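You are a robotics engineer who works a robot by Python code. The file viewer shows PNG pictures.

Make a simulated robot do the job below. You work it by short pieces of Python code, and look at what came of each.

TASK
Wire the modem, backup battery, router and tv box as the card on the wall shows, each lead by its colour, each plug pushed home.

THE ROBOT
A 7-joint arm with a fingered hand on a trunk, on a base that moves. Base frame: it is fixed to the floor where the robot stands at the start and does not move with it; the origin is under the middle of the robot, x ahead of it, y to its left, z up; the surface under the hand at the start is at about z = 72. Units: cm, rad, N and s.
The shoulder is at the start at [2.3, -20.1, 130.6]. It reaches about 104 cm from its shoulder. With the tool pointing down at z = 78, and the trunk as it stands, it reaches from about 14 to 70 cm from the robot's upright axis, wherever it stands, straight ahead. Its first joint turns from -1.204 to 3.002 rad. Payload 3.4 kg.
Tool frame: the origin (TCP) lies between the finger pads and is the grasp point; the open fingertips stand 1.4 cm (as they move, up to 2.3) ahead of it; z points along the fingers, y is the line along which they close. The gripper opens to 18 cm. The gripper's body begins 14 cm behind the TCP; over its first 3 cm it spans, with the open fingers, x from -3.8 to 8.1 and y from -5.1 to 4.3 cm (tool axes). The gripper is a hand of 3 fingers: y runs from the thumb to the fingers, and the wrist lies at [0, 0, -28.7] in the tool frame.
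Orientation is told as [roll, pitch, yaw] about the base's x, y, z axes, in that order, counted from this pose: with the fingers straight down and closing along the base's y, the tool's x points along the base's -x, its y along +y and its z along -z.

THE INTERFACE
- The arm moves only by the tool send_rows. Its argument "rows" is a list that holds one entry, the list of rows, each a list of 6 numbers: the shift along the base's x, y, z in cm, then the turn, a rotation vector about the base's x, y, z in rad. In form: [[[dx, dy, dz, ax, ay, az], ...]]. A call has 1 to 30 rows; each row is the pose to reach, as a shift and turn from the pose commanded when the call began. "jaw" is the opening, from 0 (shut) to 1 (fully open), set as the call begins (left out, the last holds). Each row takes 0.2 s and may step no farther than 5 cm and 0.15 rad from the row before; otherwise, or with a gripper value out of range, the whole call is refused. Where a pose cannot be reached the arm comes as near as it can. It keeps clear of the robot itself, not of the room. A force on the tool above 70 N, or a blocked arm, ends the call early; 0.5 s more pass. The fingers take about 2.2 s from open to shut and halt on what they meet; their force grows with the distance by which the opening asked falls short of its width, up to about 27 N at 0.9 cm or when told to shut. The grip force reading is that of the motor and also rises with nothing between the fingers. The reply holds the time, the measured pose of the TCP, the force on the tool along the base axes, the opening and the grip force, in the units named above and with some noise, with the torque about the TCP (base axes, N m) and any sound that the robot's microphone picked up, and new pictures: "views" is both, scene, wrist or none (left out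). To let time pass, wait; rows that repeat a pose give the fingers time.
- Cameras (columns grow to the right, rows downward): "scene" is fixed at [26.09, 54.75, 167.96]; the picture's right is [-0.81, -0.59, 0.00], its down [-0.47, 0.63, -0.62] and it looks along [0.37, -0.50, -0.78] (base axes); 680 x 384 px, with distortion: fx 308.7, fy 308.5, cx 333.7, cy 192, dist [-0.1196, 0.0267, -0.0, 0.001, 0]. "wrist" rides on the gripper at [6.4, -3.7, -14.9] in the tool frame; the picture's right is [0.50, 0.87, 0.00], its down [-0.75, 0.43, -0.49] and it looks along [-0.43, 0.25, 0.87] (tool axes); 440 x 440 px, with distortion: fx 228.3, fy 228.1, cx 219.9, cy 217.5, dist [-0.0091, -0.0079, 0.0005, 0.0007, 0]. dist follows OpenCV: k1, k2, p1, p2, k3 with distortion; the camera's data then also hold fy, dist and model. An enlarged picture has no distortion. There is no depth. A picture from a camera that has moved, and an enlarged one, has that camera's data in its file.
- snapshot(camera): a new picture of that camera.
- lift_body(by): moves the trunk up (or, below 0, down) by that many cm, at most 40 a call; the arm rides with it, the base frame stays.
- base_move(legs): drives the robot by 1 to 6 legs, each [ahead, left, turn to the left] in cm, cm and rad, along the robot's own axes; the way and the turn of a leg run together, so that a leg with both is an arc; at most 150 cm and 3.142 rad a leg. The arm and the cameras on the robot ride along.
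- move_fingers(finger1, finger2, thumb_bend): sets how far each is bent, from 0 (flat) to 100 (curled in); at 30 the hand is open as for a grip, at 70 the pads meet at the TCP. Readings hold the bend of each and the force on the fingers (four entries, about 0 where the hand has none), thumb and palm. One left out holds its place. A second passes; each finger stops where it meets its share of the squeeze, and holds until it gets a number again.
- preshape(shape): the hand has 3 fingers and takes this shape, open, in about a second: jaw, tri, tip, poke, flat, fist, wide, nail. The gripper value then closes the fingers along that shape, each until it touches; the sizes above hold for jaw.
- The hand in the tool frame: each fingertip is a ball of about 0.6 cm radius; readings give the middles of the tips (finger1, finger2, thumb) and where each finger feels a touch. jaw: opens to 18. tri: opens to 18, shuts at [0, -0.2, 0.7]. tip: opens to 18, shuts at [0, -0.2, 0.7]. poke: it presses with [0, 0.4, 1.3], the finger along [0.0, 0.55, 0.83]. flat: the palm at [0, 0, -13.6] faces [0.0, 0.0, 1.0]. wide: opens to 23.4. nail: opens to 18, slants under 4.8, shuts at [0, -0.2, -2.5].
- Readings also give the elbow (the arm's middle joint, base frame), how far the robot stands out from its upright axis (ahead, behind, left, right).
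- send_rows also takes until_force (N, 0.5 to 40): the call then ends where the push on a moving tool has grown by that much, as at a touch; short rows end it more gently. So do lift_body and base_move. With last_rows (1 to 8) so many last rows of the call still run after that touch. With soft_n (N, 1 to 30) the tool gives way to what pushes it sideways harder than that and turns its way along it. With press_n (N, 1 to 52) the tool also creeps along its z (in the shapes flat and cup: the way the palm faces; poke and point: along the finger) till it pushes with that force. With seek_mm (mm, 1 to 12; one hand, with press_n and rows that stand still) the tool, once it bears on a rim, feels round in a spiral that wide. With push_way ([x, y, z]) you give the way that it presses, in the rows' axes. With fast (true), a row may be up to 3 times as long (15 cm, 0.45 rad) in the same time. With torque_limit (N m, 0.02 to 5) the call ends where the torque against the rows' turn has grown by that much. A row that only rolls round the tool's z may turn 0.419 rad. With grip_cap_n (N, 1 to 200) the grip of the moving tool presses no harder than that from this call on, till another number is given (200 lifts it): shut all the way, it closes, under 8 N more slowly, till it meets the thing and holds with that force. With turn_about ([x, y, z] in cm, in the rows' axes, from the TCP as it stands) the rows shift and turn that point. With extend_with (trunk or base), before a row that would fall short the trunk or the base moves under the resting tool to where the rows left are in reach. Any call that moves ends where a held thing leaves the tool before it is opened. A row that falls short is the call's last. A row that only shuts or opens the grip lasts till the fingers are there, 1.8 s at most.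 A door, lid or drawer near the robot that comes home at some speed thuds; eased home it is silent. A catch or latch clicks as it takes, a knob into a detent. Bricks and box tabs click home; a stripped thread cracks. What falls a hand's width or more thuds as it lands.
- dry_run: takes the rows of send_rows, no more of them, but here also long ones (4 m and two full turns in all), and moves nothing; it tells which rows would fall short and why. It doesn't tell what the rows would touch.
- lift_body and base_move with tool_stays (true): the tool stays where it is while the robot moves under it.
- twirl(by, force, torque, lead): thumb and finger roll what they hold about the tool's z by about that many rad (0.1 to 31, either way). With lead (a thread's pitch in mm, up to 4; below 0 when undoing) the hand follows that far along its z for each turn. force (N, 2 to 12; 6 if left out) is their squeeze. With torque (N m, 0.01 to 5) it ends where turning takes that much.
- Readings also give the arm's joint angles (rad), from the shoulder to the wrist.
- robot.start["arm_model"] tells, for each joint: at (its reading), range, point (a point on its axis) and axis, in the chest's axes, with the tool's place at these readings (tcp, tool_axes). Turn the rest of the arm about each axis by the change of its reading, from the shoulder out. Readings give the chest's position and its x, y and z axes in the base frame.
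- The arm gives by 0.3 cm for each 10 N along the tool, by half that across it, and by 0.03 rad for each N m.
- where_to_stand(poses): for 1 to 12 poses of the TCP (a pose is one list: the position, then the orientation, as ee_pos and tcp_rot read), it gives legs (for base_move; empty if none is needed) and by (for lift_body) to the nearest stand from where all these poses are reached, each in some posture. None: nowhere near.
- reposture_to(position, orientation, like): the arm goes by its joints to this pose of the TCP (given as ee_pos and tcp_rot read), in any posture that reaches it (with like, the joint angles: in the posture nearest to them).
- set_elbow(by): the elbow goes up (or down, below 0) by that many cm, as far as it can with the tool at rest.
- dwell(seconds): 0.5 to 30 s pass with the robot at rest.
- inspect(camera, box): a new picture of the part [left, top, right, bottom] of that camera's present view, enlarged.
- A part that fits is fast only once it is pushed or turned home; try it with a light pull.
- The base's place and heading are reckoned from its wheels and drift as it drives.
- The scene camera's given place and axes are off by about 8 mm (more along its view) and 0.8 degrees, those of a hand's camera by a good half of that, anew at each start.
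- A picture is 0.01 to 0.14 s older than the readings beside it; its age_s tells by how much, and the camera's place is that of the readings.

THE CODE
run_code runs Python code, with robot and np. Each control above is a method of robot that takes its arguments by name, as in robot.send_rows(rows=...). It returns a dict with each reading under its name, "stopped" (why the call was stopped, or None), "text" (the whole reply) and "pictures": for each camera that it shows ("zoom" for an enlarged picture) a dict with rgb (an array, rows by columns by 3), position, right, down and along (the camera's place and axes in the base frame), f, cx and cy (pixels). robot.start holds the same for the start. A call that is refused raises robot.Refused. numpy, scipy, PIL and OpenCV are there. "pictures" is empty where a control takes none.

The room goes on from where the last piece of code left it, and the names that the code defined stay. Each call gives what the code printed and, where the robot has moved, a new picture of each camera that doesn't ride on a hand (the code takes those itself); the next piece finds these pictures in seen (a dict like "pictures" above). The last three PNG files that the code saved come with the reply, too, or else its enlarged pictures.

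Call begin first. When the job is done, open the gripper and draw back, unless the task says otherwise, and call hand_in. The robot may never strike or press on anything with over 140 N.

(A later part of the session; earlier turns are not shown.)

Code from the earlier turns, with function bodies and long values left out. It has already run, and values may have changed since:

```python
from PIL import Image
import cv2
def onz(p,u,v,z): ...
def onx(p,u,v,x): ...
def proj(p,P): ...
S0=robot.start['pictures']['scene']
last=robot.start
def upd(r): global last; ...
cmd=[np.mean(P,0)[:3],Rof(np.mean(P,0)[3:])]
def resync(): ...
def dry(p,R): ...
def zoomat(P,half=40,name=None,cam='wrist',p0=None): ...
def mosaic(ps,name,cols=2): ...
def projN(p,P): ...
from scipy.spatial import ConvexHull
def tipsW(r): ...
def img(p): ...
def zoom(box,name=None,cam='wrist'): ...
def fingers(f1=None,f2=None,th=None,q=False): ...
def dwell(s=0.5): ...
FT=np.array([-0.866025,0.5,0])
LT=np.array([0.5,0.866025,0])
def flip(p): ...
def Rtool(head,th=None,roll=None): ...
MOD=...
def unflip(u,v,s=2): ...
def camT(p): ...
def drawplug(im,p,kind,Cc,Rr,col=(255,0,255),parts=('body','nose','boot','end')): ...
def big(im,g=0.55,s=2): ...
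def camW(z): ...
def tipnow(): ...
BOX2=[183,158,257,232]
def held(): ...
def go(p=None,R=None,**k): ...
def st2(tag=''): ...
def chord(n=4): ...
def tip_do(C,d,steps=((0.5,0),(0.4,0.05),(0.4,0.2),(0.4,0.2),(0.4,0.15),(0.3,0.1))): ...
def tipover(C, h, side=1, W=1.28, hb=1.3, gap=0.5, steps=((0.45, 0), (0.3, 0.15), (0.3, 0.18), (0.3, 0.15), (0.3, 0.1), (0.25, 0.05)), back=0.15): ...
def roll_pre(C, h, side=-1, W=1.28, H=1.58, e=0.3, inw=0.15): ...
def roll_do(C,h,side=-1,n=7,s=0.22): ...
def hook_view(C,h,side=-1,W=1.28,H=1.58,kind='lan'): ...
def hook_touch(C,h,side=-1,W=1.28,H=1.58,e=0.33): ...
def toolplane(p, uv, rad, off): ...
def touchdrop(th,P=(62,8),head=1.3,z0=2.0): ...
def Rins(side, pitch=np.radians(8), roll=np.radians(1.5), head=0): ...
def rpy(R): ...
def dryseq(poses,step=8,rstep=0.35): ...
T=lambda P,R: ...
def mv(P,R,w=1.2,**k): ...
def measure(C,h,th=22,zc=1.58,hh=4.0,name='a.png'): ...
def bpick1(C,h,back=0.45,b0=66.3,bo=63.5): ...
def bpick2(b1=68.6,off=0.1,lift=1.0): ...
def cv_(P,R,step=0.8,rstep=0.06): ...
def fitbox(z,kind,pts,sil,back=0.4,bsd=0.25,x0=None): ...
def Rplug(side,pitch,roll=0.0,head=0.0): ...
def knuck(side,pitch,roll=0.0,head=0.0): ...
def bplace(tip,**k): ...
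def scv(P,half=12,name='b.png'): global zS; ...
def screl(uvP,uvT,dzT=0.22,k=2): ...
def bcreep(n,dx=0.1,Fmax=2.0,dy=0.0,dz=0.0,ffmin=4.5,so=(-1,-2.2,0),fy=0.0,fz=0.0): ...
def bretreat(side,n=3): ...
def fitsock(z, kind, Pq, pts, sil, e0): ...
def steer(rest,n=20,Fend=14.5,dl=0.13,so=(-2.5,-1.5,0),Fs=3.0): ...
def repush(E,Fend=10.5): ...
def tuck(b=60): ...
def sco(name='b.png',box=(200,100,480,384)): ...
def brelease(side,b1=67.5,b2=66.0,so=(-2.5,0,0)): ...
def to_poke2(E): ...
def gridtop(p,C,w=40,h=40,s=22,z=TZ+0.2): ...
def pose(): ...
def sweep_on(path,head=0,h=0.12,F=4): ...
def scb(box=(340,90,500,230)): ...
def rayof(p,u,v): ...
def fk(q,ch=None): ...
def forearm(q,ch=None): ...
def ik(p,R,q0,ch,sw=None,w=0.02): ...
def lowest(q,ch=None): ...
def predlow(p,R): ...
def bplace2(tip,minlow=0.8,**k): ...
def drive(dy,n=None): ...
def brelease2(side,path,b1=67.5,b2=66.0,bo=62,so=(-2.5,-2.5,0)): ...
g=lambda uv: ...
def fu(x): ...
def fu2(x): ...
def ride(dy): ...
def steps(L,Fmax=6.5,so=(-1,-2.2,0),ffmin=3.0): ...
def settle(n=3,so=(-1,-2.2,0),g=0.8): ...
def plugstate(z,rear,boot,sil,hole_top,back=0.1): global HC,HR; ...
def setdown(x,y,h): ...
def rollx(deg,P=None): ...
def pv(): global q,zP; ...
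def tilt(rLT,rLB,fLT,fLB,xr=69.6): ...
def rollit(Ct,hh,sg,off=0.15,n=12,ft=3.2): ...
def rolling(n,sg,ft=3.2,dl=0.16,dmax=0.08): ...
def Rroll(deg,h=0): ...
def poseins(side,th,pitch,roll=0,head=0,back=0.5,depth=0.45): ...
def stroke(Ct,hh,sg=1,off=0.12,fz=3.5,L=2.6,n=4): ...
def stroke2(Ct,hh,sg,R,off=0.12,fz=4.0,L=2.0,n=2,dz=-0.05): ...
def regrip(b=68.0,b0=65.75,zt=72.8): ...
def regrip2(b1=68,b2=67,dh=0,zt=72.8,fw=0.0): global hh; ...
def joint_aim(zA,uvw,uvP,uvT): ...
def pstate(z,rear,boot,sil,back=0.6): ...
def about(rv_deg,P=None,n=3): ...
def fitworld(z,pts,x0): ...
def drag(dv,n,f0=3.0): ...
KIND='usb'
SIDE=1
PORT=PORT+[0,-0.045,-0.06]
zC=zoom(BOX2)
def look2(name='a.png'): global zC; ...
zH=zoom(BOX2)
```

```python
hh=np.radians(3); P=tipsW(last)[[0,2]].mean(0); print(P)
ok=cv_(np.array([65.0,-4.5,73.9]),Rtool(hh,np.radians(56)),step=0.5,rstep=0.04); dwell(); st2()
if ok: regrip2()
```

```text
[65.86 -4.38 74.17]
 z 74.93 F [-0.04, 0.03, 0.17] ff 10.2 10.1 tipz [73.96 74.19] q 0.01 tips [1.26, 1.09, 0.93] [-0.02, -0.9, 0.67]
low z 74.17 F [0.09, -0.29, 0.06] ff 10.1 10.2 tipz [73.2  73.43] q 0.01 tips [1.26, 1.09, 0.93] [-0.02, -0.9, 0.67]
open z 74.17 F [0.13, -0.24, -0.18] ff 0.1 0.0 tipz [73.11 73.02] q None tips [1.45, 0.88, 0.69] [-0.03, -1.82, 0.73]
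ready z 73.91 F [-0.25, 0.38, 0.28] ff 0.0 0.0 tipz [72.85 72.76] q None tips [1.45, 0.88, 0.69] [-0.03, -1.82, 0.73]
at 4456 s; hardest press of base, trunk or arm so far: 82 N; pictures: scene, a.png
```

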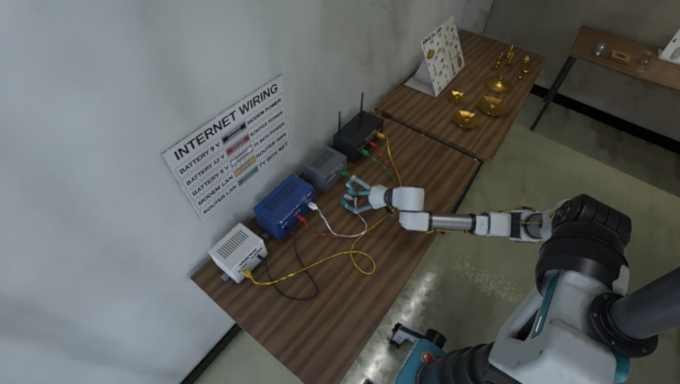

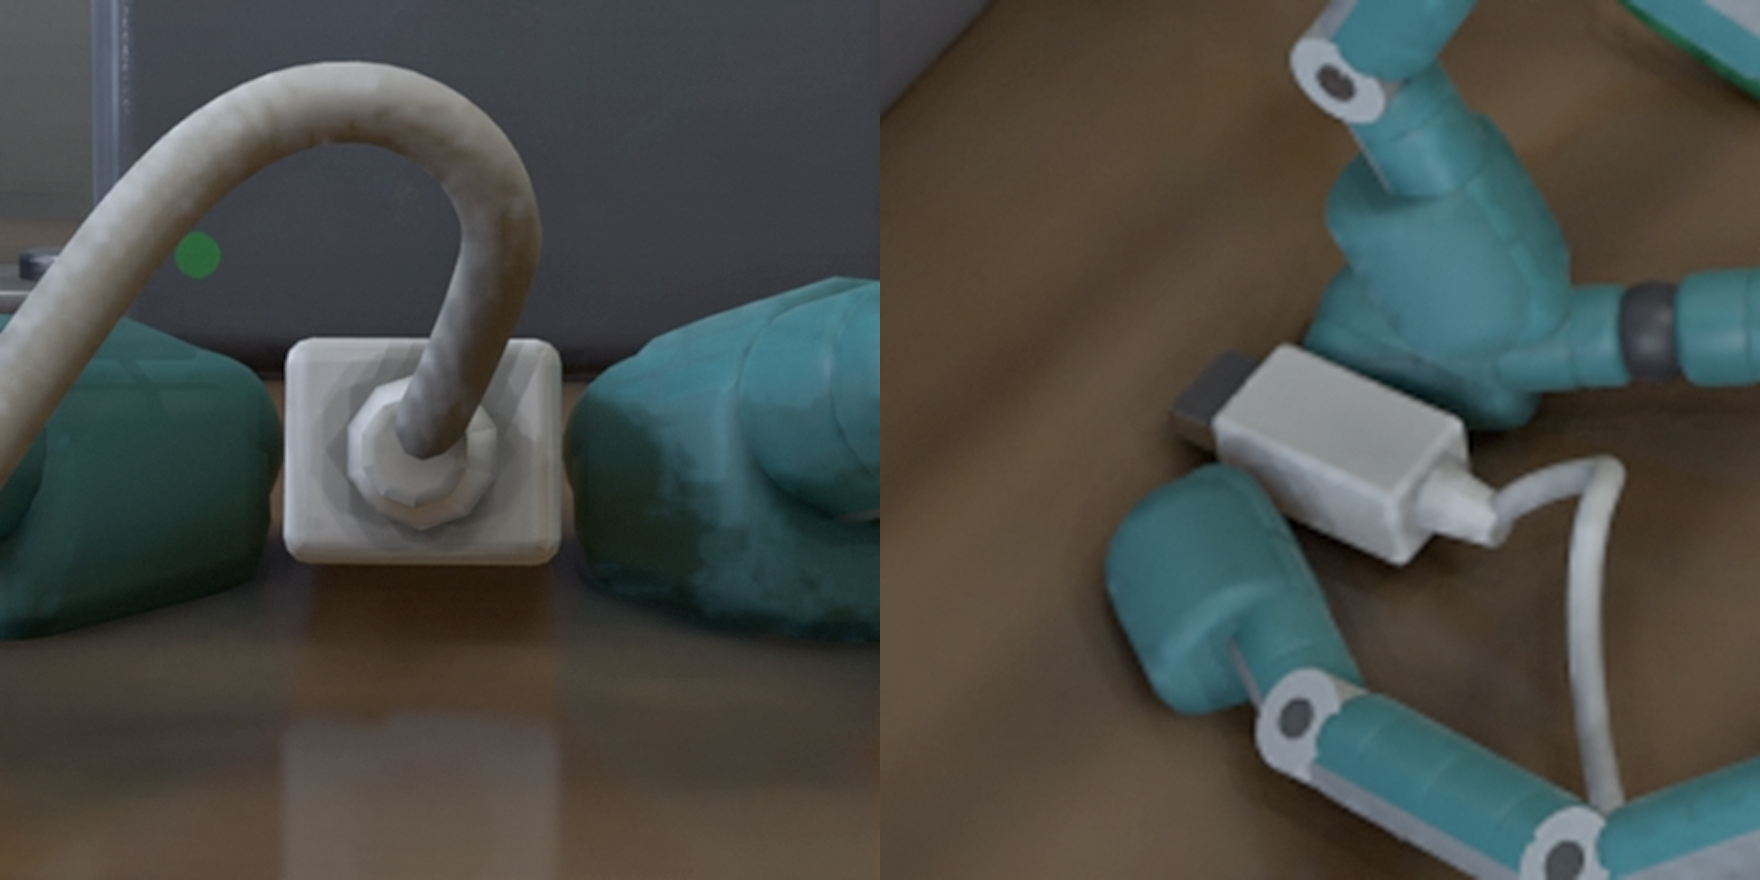

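```python
print({k:(v if np.size(v)<13 else np.shape(v)) for k,v in MOD['usb'].items()}); print(MOD.keys(), FT, LT)
fingers(68,None,68.05); dwell(); st2('shut'); print(last.get('touch'),last['bend'])
if held():
    go(cmd[0]+[0,0,1.5],step=0.25,quiet=True); dwell(1.5); st2('up'); print(last.get('touch'),last['bend'])
zH=zoom(BOX2); mosaic([big(zH['rgb'],0.8),cv2.resize(scv(cmd[0]+[0.5,-2.2,-1],8,None),(880,880))],'a.png')
```

```text
{'body': (24, 3), 'nose': (12, 3), 'boot': (48, 3), 'end': (24, 3), 'tip': 2.33, 'front': 1.38, 'dims': (2.76, 1.58, 1.28, 0.95, 1.2, 0.44), 'hole': array([[ 0.  ,  0.65,  0.28],
       [ 0.  ,  0.65, -0.28],
       [ 0.  , -0.65, -0.28],
       [ 0.  , -0.65,  0.28]])}
dict_keys(['barrel', 'lan', 'usb']) [-0.87  0.5   0.  ] [0.5  0.87 0.  ]
tips [[1.14, 0.89, 0.91], [-1.39, 0.73, -4.56], [-0.02, -1.14, 0.74]] bend [66.0, 74.0, 68.0] ff [10.6, 0.0, 0.1, 0.0, 10.8, 0.1] F [0.1, -0.5, 0.0] None
shut z 73.91 F [-0.12, -0.05, 0.06] ff 11.1 11.2 tipz [72.99 73.01] q 0.06 tips [1.05, 0.76, 0.87] [-0.06, -1.26, 0.75]
[[1.07, 0.5, 0.97], None, [0.21, -0.84, 0.63]] [66.0, 74.0, 67.0]
up z 75.4 F [-0.02, -0.02, -0.06] ff 11.3 11.2 tipz [74.48 74.5 ] q 0.07 tips [1.05, 0.76, 0.87] [-0.06, -1.26, 0.75]
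[[1.0, 0.44, 0.91], None, [0.25, -0.88, 0.68]] [66.0, 74.0, 67.0]
at 4461 s; hardest press of base, trunk or arm so far: 82 N; pictures: scene, a.png
```

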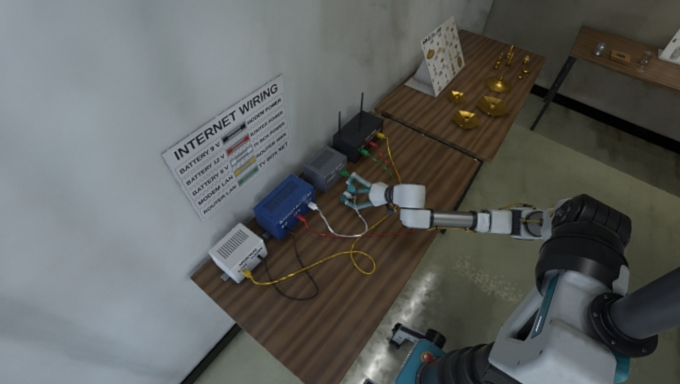

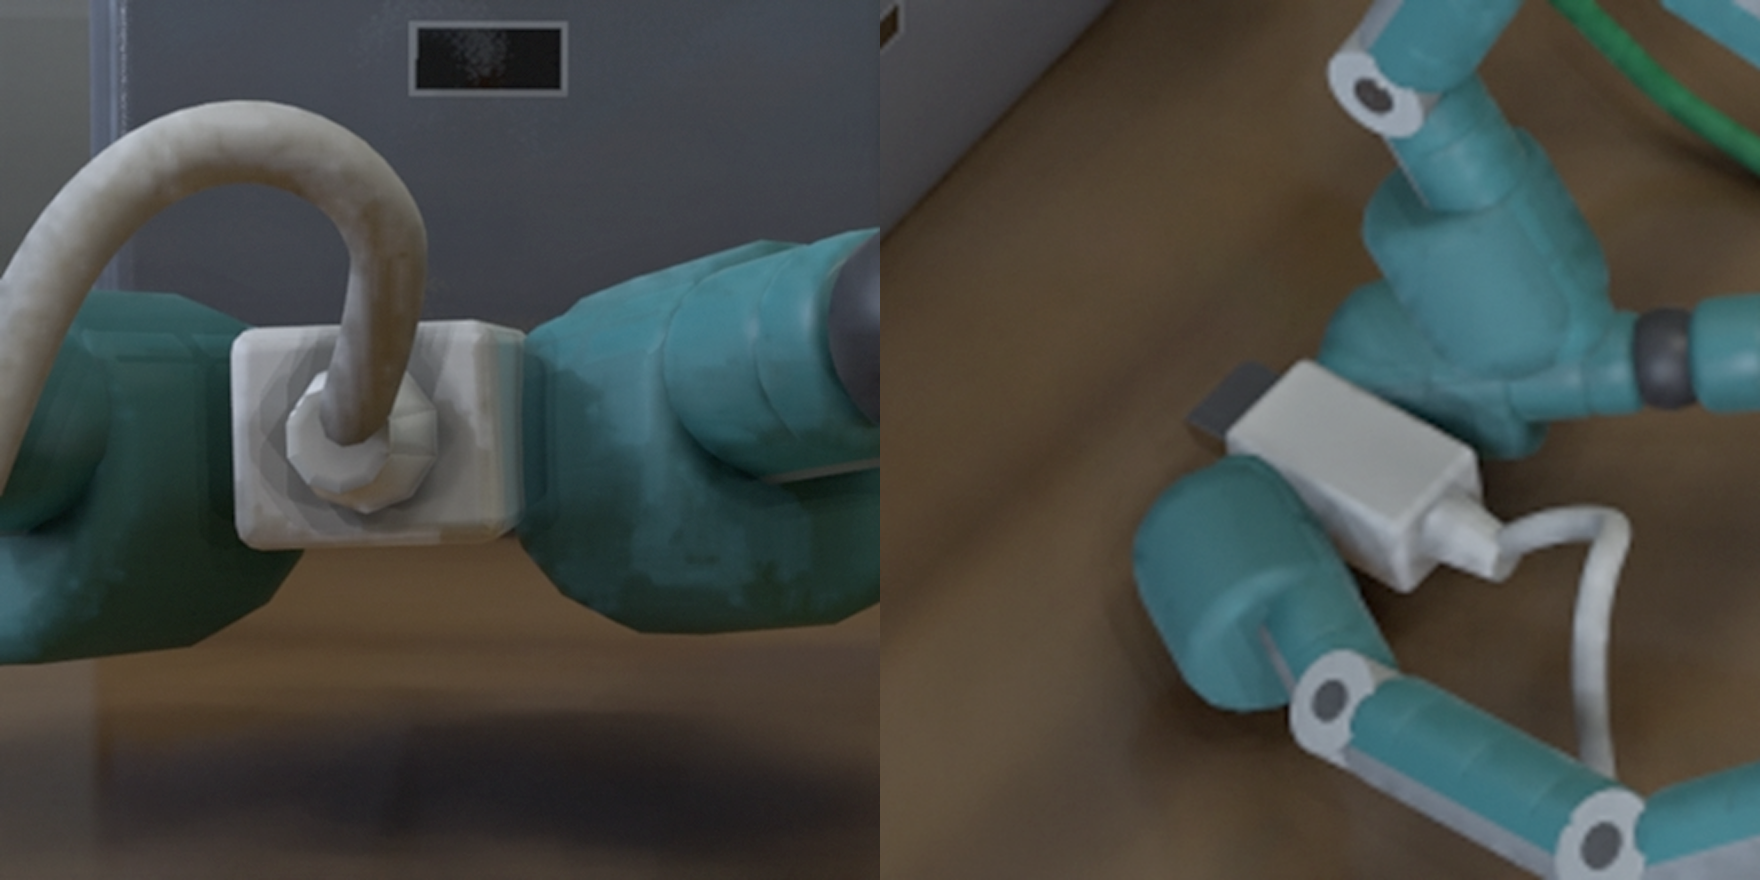

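```python
ims=[]
for i in range(4):
    z=zoomat(PORT,19); ims.append(flip(z['rgb']).astype(float))
m=np.mean(ims,0); print(m.shape, z['f'])
im=np.clip(255*((m-8).clip(0)/110)**0.7,0,255).astype(np.uint8)
Image.fromarray(cv2.resize(im,None,fx=2.5,fy=2.5,interpolation=cv2.INTER_CUBIC)).save('a.png')
im=scv(np.array([72.0,8.5,76.5])+[0,-2.2,0],5,'b.png')
```

```text
(440, 440, 3) 2640.7
at 4461 s; hardest press of base, trunk or arm so far: 82 N; pictures: a.png, b.png
```

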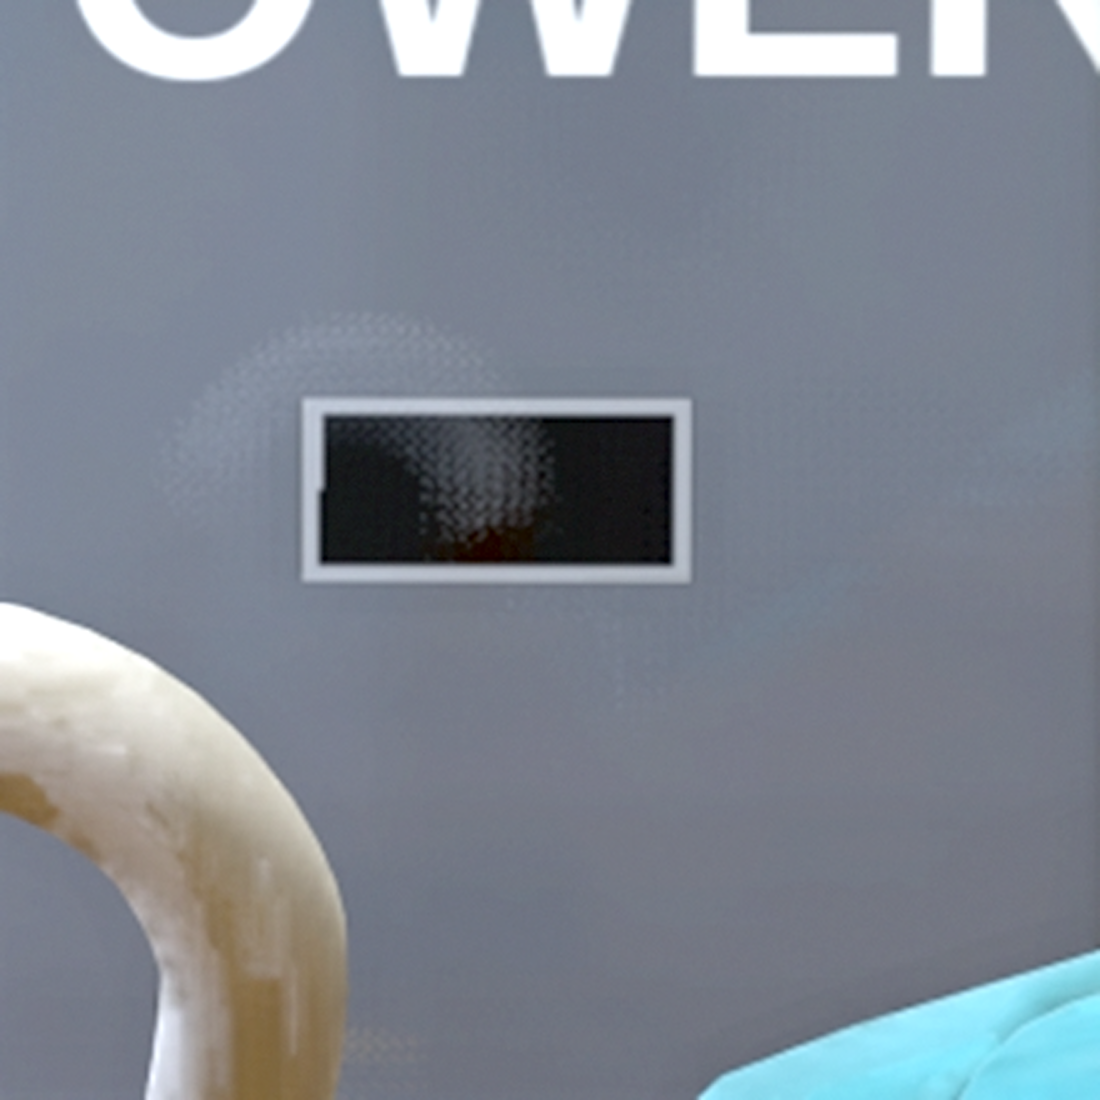

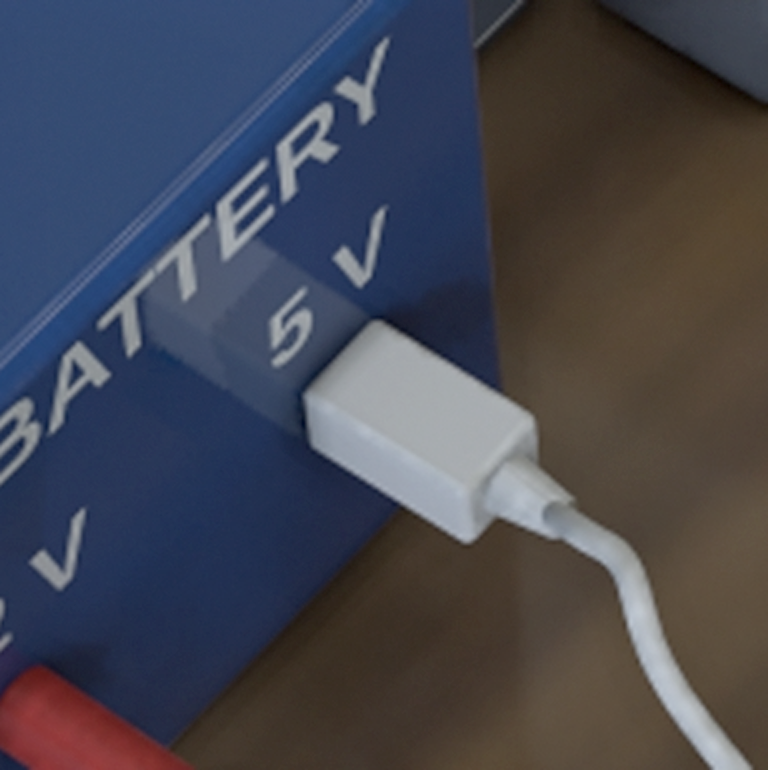

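```python
sil=[(231,352),(237,528),(265,549),(470,542.5),(262,328),(465,320),(510,328),(510,530)]
HC,HR=fitbox(zH,KIND,[((-1.38,0,0),(362.5,436)),((-2.36,0,0),(338.5,442.5))],[('body',p) for p in sil],back=0.0,bsd=0.2,x0=np.array([0.0,0,0,-np.pi/2,0,0]))
Rw=cmd[1]@HR; a_=Rw[:,0]
print('yaw %.1f pitchdown %.1f roll %.1f'%(np.degrees(np.arctan2(a_[1],a_[0])),np.degrees(-np.arcsin(a_[2])),np.degrees(np.arcsin(Rw[2,1]))), cmd[0]+cmd[1]@HC)
im=drawplug(img(zH),camT(zH),KIND,HC,HR,parts=('body','nose','end','boot')); Image.fromarray(big(im,0.8)).save('b.png')
PITCH=np.radians(0.7); PROLL=np.radians(1.0); HEAD=0.0
R=Rplug(SIDE,PITCH,PROLL,HEAD)@HR.T; t=HC+HR[:,0]*2.33; p=PORT+[-1.6,0,-1]-R@t
print('tool z',R[:,2],'camera',p+R@np.array([6.4,-3.7,-14.9]),'corners',[(p+R@np.array([x,y,-14]))[2].round(1) for x in(-3.8,8.1) for y in (-5.1,4.3)],predlow(p,R),dry(p,R)[:80])
print('now camera',cmd[0]+cmd[1]@np.array([6.4,-3.7,-14.9]))
```

```text
in hand: offset [-0.24  0.    0.19] roll,pitch,yaw [-1.638, 0.244, -0.128] res [-0.4, 0.1, 0.0, 0.9, -0.1, -0.3, 0.5, 0.4, 1.1, 1.1, -0.4, 0.1, 1.4, 0.1, -0.9] sd [0.1, 0.019, 0.029, 0.011, 0.008, 0.014]
yaw -4.4 pitchdown 9.1 roll -3.0 [64.78 -4.28 74.54]
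tool z [ 0.89  0.13 -0.43] camera [52.39 -7.02 76.01] corners [np.float64(82.6), np.float64(87.3), np.float64(73.6), np.float64(78.3)] (np.float64(7.9), np.float64(1.75), np.float64(0.0)) every row is in reach
fingertips at the last pose, as now bent (base frame): [[6
now camera [48.27 -5.22 77.57]
at 4461 s; hardest press of base, trunk or arm so far: 82 N; pictures: scene, b.png
```

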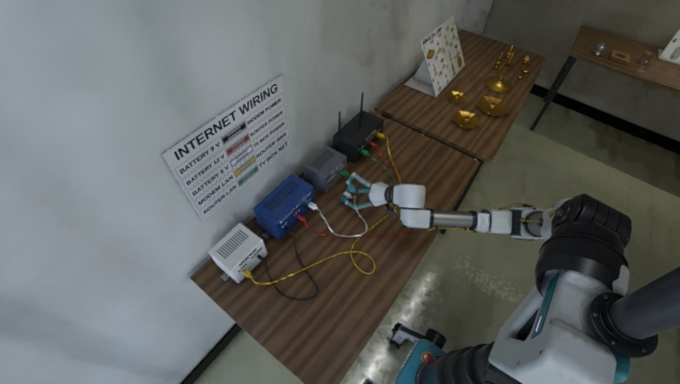

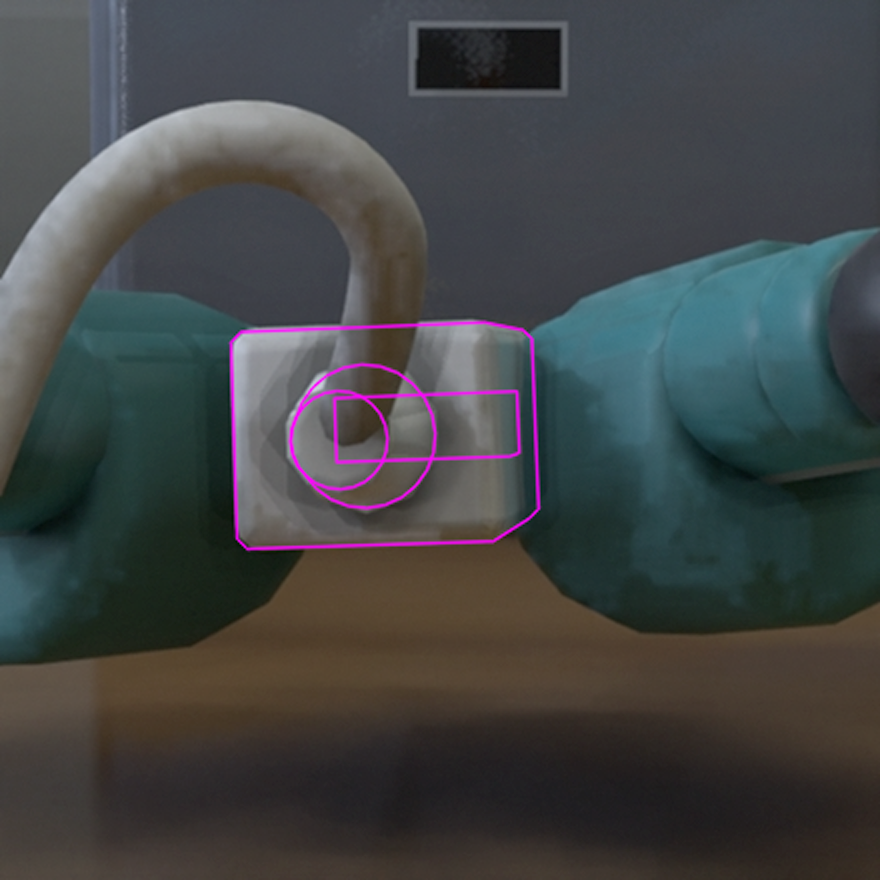

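```python
go(cmd[0]+[0,0,1.5],step=0.5,quiet=True)
ok=bplace2(PORT+[-3,0,-0.3]) and bplace2(PORT+[-1.6,0,-1.0]); dwell(2); st2()
zH2=zoom(BOX2); Image.fromarray(big(zH2['rgb'],0.75)).save('a.png'); scv(PORT+[-1.5,-2.2,0],6); print(last.get('touch'))
```

```text
pred (np.float64(8.7), np.float64(1.81), np.float64(0.0)) now 8.3 [0.08, 0.66, -0.426, 1.808, -0.049, -0.504, -0.262] tip-port [-3.  -0.  -0.3] [0.31, -0.47, 0.01] [1.6, 23.75, 120.78]
pred (np.float64(7.7), np.float64(1.75), np.float64(0.0)) now 7.6 [0.122, 0.641, -0.445, 1.752, -0.04, -0.487, -0.272] tip-port [-1.6 -0.  -1. ] [-0.11, -0.22, -0.23] [1.61, 23.76, 120.78]
 z 76.3 F [0.1, -0.16, -0.09] ff 11.3 11.2 tipz [75.31 75.4 ] q -0.06 tips [1.27, 0.75, 0.96] [-0.06, -1.26, 0.75]
[[0.96, 0.42, 0.91], None, [0.2, -0.86, 0.7]]
at 4468 s; hardest press of base, trunk or arm so far: 82 N; pictures: scene, a.png, b.png
```

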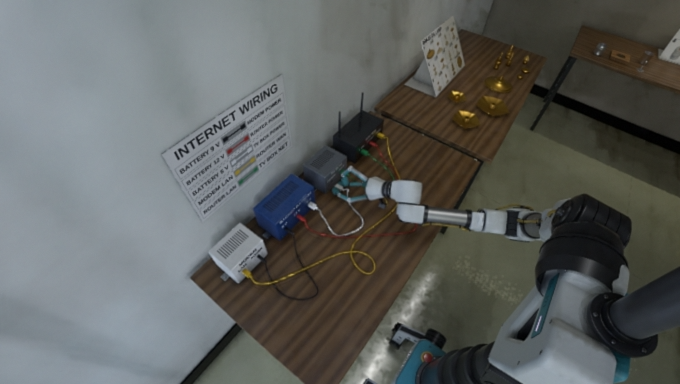

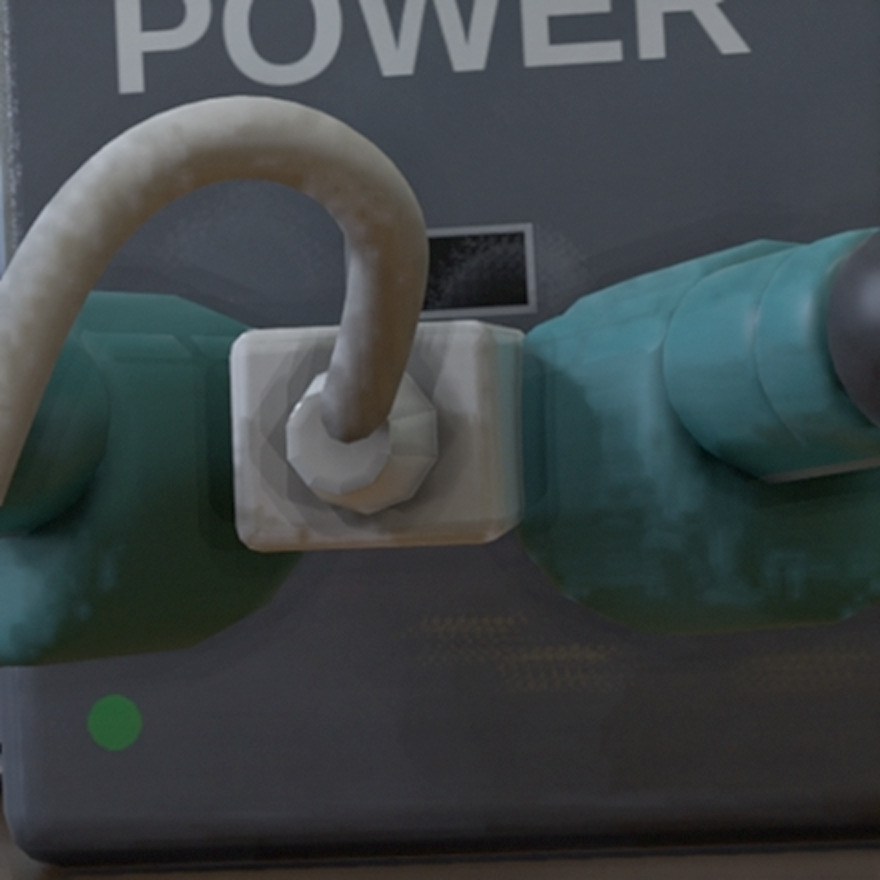

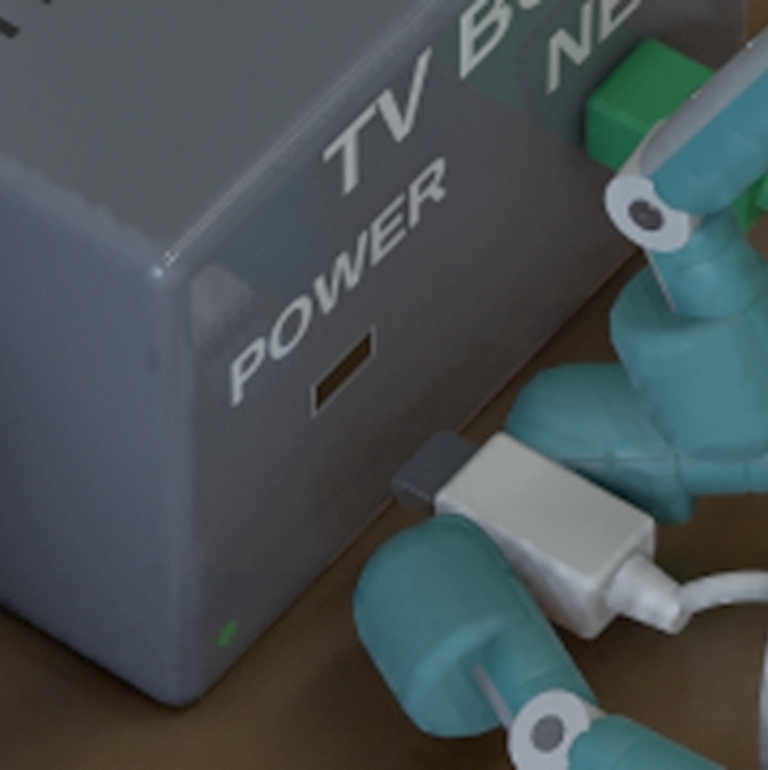

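```python
sil=[(230.5,355),(236.5,528),(265,551),(470,544),(262,329),(465,320.5),(510,328),(510,531)]
HC,HR=fitbox(zH2,KIND,[((-1.38,0,0),(362.5,437)),((-2.36,0,0),(338.5,445))],[('body',p) for p in sil],back=-0.1,bsd=0.2,x0=np.array([0.0,0,0,-np.pi/2,0,0]))
Rw=cmd[1]@HR; a_=Rw[:,0]
print('yaw %.1f pitchdown %.1f roll %.1f'%(np.degrees(np.arctan2(a_[1],a_[0])),np.degrees(-np.arcsin(a_[2])),np.degrees(np.arcsin(Rw[2,1]))), tipnow()-PORT)
P1=joint_aim(zH2,(441,274),(343,371),(418,456)); print(P1,PORT)
q2=camW(zH2)
Cs=np.array([onx(q2,*unflip(*uv),P1[0]) for uv in [(533,223),(538,313),(119,94),(751,52),(114.5,722)]]); print(Cs)
print('from corners',Cs[:2].mean(0)+[0,0.745,0],'from text',Cs[2:4].mean(0)+[0,-0.005,-1.565])
```

```text
in hand: offset [-0.33  0.03  0.18] roll,pitch,yaw [-1.639, 0.241, -0.126] res [-0.4, 0.0, -0.0, 1.1, -0.2, -0.3, 0.6, 0.4, 1.1, 1.2, -0.5, 0.0, 1.3, 0.1, -0.7] sd [0.099, 0.019, 0.029, 0.011, 0.008, 0.014]
yaw 0.1 pitchdown 0.5 roll 0.9 [-1.66 -0.   -0.99]
wrist [72.65 -4.75 76.65] minus tip [1.35 0.06 1.12] scene [ 1.35 -0.03  0.9 ]
[72.65 -4.75 76.65] [72.97 -4.8  76.53]
[[72.65 -5.48 77.  ]
 [72.65 -5.48 76.3 ]
 [72.65 -2.28 78.21]
 [72.65 -7.23 78.21]
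 [72.65 -2.   73.33]]
from corners [72.65 -4.74 76.65] from text [72.65 -4.76 76.65]
at 4468 s; hardest press of base, trunk or arm so far: 82 N; pictures: none, as the robot has not moved
```

```python
PORT=np.array([72.65,-4.75,76.65])
bplace2(PORT+[-1.0,0,-0.03],step=0.4); bplace2(PORT+[-0.45,0,0],step=0.25); dwell(1); st2()
def scavg(P,half=22,n=6):
    u,v=proj(S0,P); zs=[zoom([u-half,v-half*384/680,u+half,v+half*384/680],cam='scene') for i in range(n)]
    z=dict(zs[0]); z['rgb']=np.mean([a['rgb'].astype(float) for a in zs],0); return z
zs=scavg(PORT+[-1.3,-2.0,0]); print(zs['rgb'].shape,zs['f'],zs['cx'],zs['cy'])
im=np.clip(255*((zs['rgb']-10).clip(0)/190)**0.7,0,255).astype(np.uint8)
Image.fromarray(cv2.resize(im[62:322,190:490],None,fx=4,fy=4,interpolation=cv2.INTER_CUBIC)).save('b.png')
zB=zoom(BOX2); Image.fromarray(big(zB['rgb'],0.75)).save('a.png')
```

```text
pred (np.float64(9.0), np.float64(1.78), np.float64(0.0)) now 8.8 [0.14, 0.656, -0.454, 1.772, -0.023, -0.511, -0.271] tip-port [-1.   -0.   -0.03] [0.53, 0.09, -0.35] [1.62, 23.75, 120.78]
pred (np.float64(9.1), np.float64(1.76), np.float64(0.0)) now 9.0 [0.161, 0.66, -0.468, 1.761, -0.009, -0.52, -0.274] tip-port [-0.45 -0.    0.  ] [-0.03, -0.05, 0.2] [1.62, 23.75, 120.78]
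 z 77.46 F [0.15, 0.03, -0.03] ff 11.3 11.3 tipz [76.46 76.56] q -0.08 tips [1.27, 0.75, 0.96] [-0.06, -1.26, 0.75]
(385, 680, 3) 4206.1 349.5 321.9
at 4473 s; hardest press of base, trunk or arm so far: 82 N; pictures: scene, b.png, a.png
```

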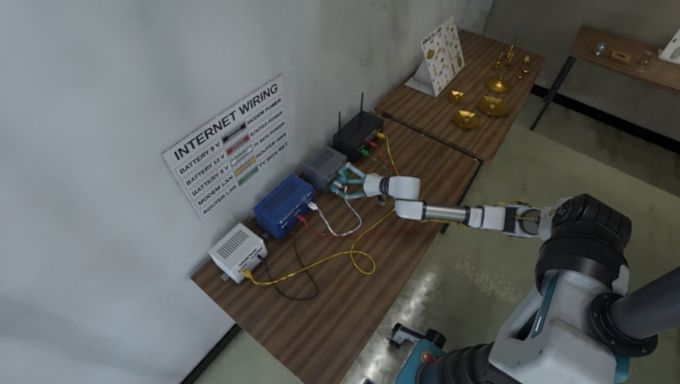

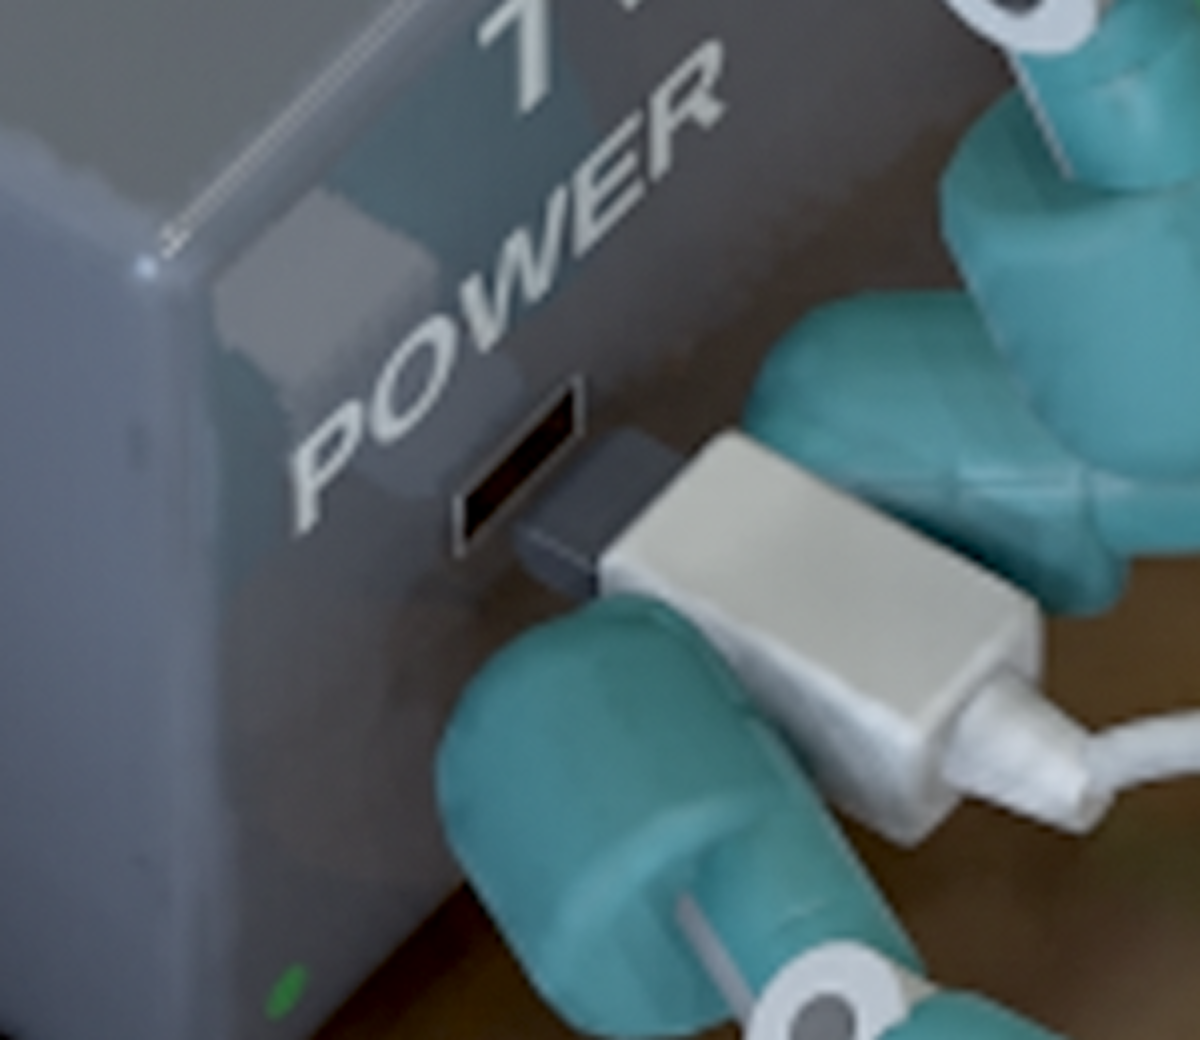

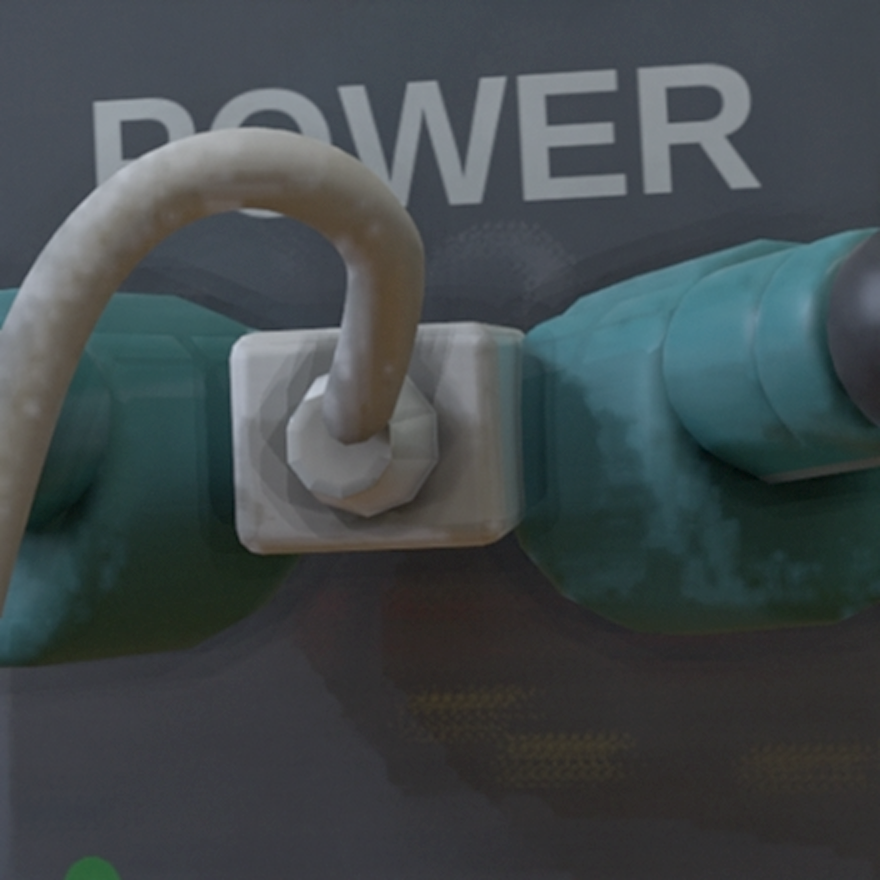

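```python
qB=camW(zB); B=onx(qB,*unflip(762,187),PORT[0]); print('R corner now',B,'before',Cs[3],B-Cs[3])
def sp(P):
    uv=projN(zs,np.atleast_2d(P)); return np.c_[(uv[:,0]-190+0.5)*4-0.5,(uv[:,1]-62+0.5)*4-0.5]
u0=(519+0.5)/4-0.5+190; v0=(465+0.5)/4-0.5+62
Ps=onz(zs,u0,v0,76.55); print('port in scene',Ps)
base=cv2.resize(im[62:322,190:490],None,fx=4,fy=4,interpolation=cv2.INTER_CUBIC).copy()
def poly(P,c,closed=True): cv2.polylines(base,[(sp(P)*16).astype(np.int32)],closed,c,1,cv2.LINE_AA,4)
poly(Ps+np.array([[0,.71,.32],[0,-.71,.32],[0,-.71,-.32],[0,.71,-.32]]),(0,255,0))
Cw=cmd[0]+cmd[1]@HC-PORT+Ps; Rw=cmd[1]@HR
W=lambda m: Cw+np.array(m)@Rw.T
H=sp(W(MOD['usb']['body'])); cv2.polylines(base,[(H[ConvexHull(H).vertices]*16).astype(np.int32)],True,(255,0,255),1,cv2.LINE_AA,4)
poly(W([[1.38,.6,.22],[2.33,.6,.22],[2.33,-.6,.22],[1.38,-.6,.22]]),(255,255,0),False); poly(W([[2.33,.6,.22],[2.33,.6,-.22],[1.38,.6,-.22]]),(255,255,0),False)
poly(W([[1.33,.74,.64],[1.33,-.74,.64],[-1.33,-.74,.64],[-1.33,.74,.64]]),(0,255,255))
Image.fromarray(base).save('b.png'); print(sp(Ps+np.eye(3))-sp(Ps), tipnow()-PORT)
```

```text
R corner now [72.65 -7.19 78.23] before [72.65 -7.23 78.21] [-0.    0.04  0.02]
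port in scene [72.64 -7.07 76.55]
[[-112.5   -63.41]
 [ -84.15   86.83]
 [  -0.8   -91.47]] [-0.45 -0.    0.  ]
at 4473 s; hardest press of base, trunk or arm so far: 82 N; pictures: b.png
```

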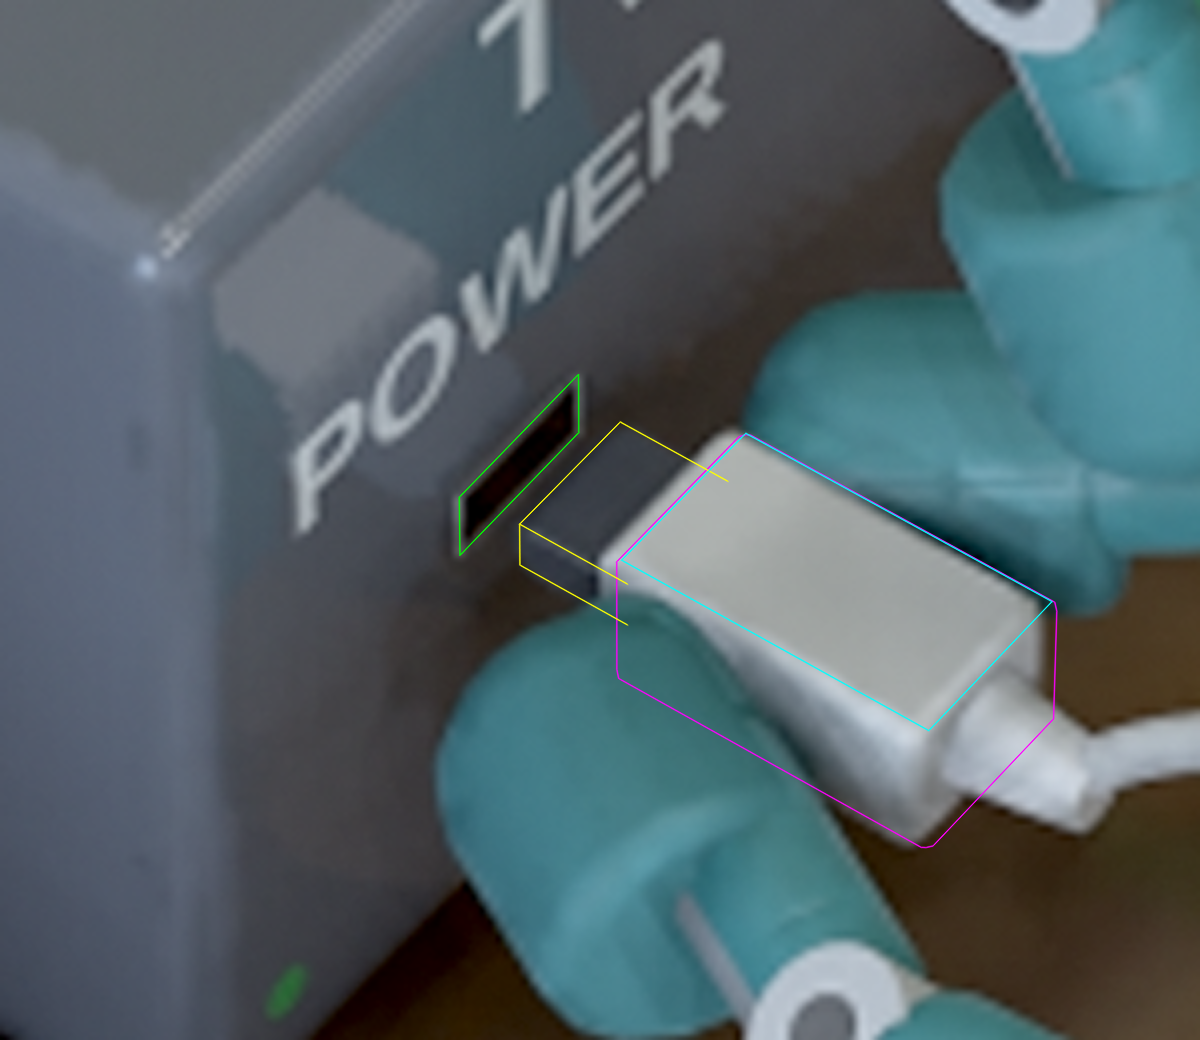

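```python
def edge(z):
    g=cv2.GaussianBlur(flip(z['rgb']).astype(np.float32).mean(2),(0,0),0.8); xs=np.arange(142,232,3); ys=[]
    for x in xs:
        c=g[255:330,x-1:x+2].mean(1); dgr=np.diff(c); k=np.argmin(dgr); k=min(max(k,1),len(dgr)-2)
        a,b,c_=dgr[k-1:k+2]; ys.append(255+k+0.5+0.5*(a-c_)/(a-2*b+c_+1e-9))
    ys=np.array(ys); w=np.ones(len(xs))
    for i in range(5):
        p=np.polyfit(xs-187,ys,1,w=w); w=1/(1+((ys-np.polyval(p,xs-187))/0.5)**2)
    return np.degrees(np.arctan(p[0])),2*p[1]
SP0=PORT+[-1.3,-2.0,0]
def sgray(n=2):
    z=scavg(SP0,n=n); return cv2.resize(z['rgb'][62:322,190:490].astype(np.float32),None,fx=4,fy=4,interpolation=cv2.INTER_CUBIC)
SREF=sgray(4); TB=(680,400,830,540); TB2=(880,580,1060,860)
def strack(S):
    out=[]
    for x0,y0,x1,y1 in [(640,420,790,520),(900,600,1060,850)]:
        T=SREF[y0:y1,x0:x1].mean(2); I=S[y0-120:y1+60,x0-190:x1+60].mean(2)
        r=cv2.matchTemplate(I,T,cv2.TM_CCOEFF_NORMED); _,m,_,l=cv2.minMaxLoc(r); dxy=np.array([l[0]-190,l[1]-120.])
        out.append(np.linalg.solve(np.array([[-112.5,-84.15],[-63.41,86.83]]),dxy))
    return np.array(out)
def ustep(dv):
    global SN,zC
    dv=np.array(dv,float); r=upd(robot.send_rows(rows=[[list(map(float,np.r_[dv*k/2,0,0,0])) for k in (1,2)]],until_force=25)); hd=r.get('heard')
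    if r['stopped']: print('STOP',r['stopped']); dwell(); resync()
    else: cmd[0]=cmd[0]+dv; dwell()
    zC=zoom(BOX2); SN=sgray(1); t=strack(SN); e=edge(zC); ff=last['finger forces']
    print('cmd',(tipnow()-PORT).round(2),'F',last['mean force'],'ff',ff[0],ff[4],'edge %.1f %.1f'%e,'front dx,dy',t[0].round(2),'rear',t[1].round(2),hd or last.get('heard') or '')
    return min(ff[0],ff[4])
def show(name='a.png'):
    im=np.clip(255*((SN-10).clip(0)/190)**0.7,0,255).astype(np.uint8)[60:940,300:1180]; mosaic([big(zC['rgb'],0.8),im],name)
print(edge(zB))
PORT=PORT+[0,0.02,0.03]
ustep([0.2,0.02,0.03]); 
for i in range(8):
    f=ustep([0.1,0,0])
    if last['mean force'][0]<-1.6 or f<9: break
show()
```

```text
(np.float64(-2.2952657285487708), np.float64(548.7536333588312))
cmd [-0.25 -0.    0.  ] F [-0.09, -0.38, 0.52] ff 11.3 11.3 edge -2.4 549.4 front dx,dy [0.19 0.  ] rear [0.18 0.  ] 
cmd [-0.15 -0.    0.  ] F [-0.17, 0.07, -0.25] ff 11.3 11.3 edge -2.4 549.4 front dx,dy [0.34 0.  ] rear [0.32 0.  ] 
cmd [-0.05 -0.    0.  ] F [-0.12, 0.03, -0.34] ff 11.2 11.3 edge -2.6 547.6 front dx,dy [ 0.37 -0.02] rear [ 0.37 -0.04] 
cmd [ 0.05 -0.    0.  ] F [-0.95, -0.17, 0.21] ff 11.2 11.6 edge -2.4 554.7 front dx,dy [0.42 0.03] rear [0.42 0.06] 
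cmd [ 0.15 -0.    0.  ] F [-1.72, 0.07, -0.13] ff 11.4 11.2 edge -5.2 554.6 front dx,dy [0.52 0.02] rear [ 0.51 -0.01]
at 4478 s; hardest press of base, trunk or arm so far: 82 N; pictures: scene, a.png
```

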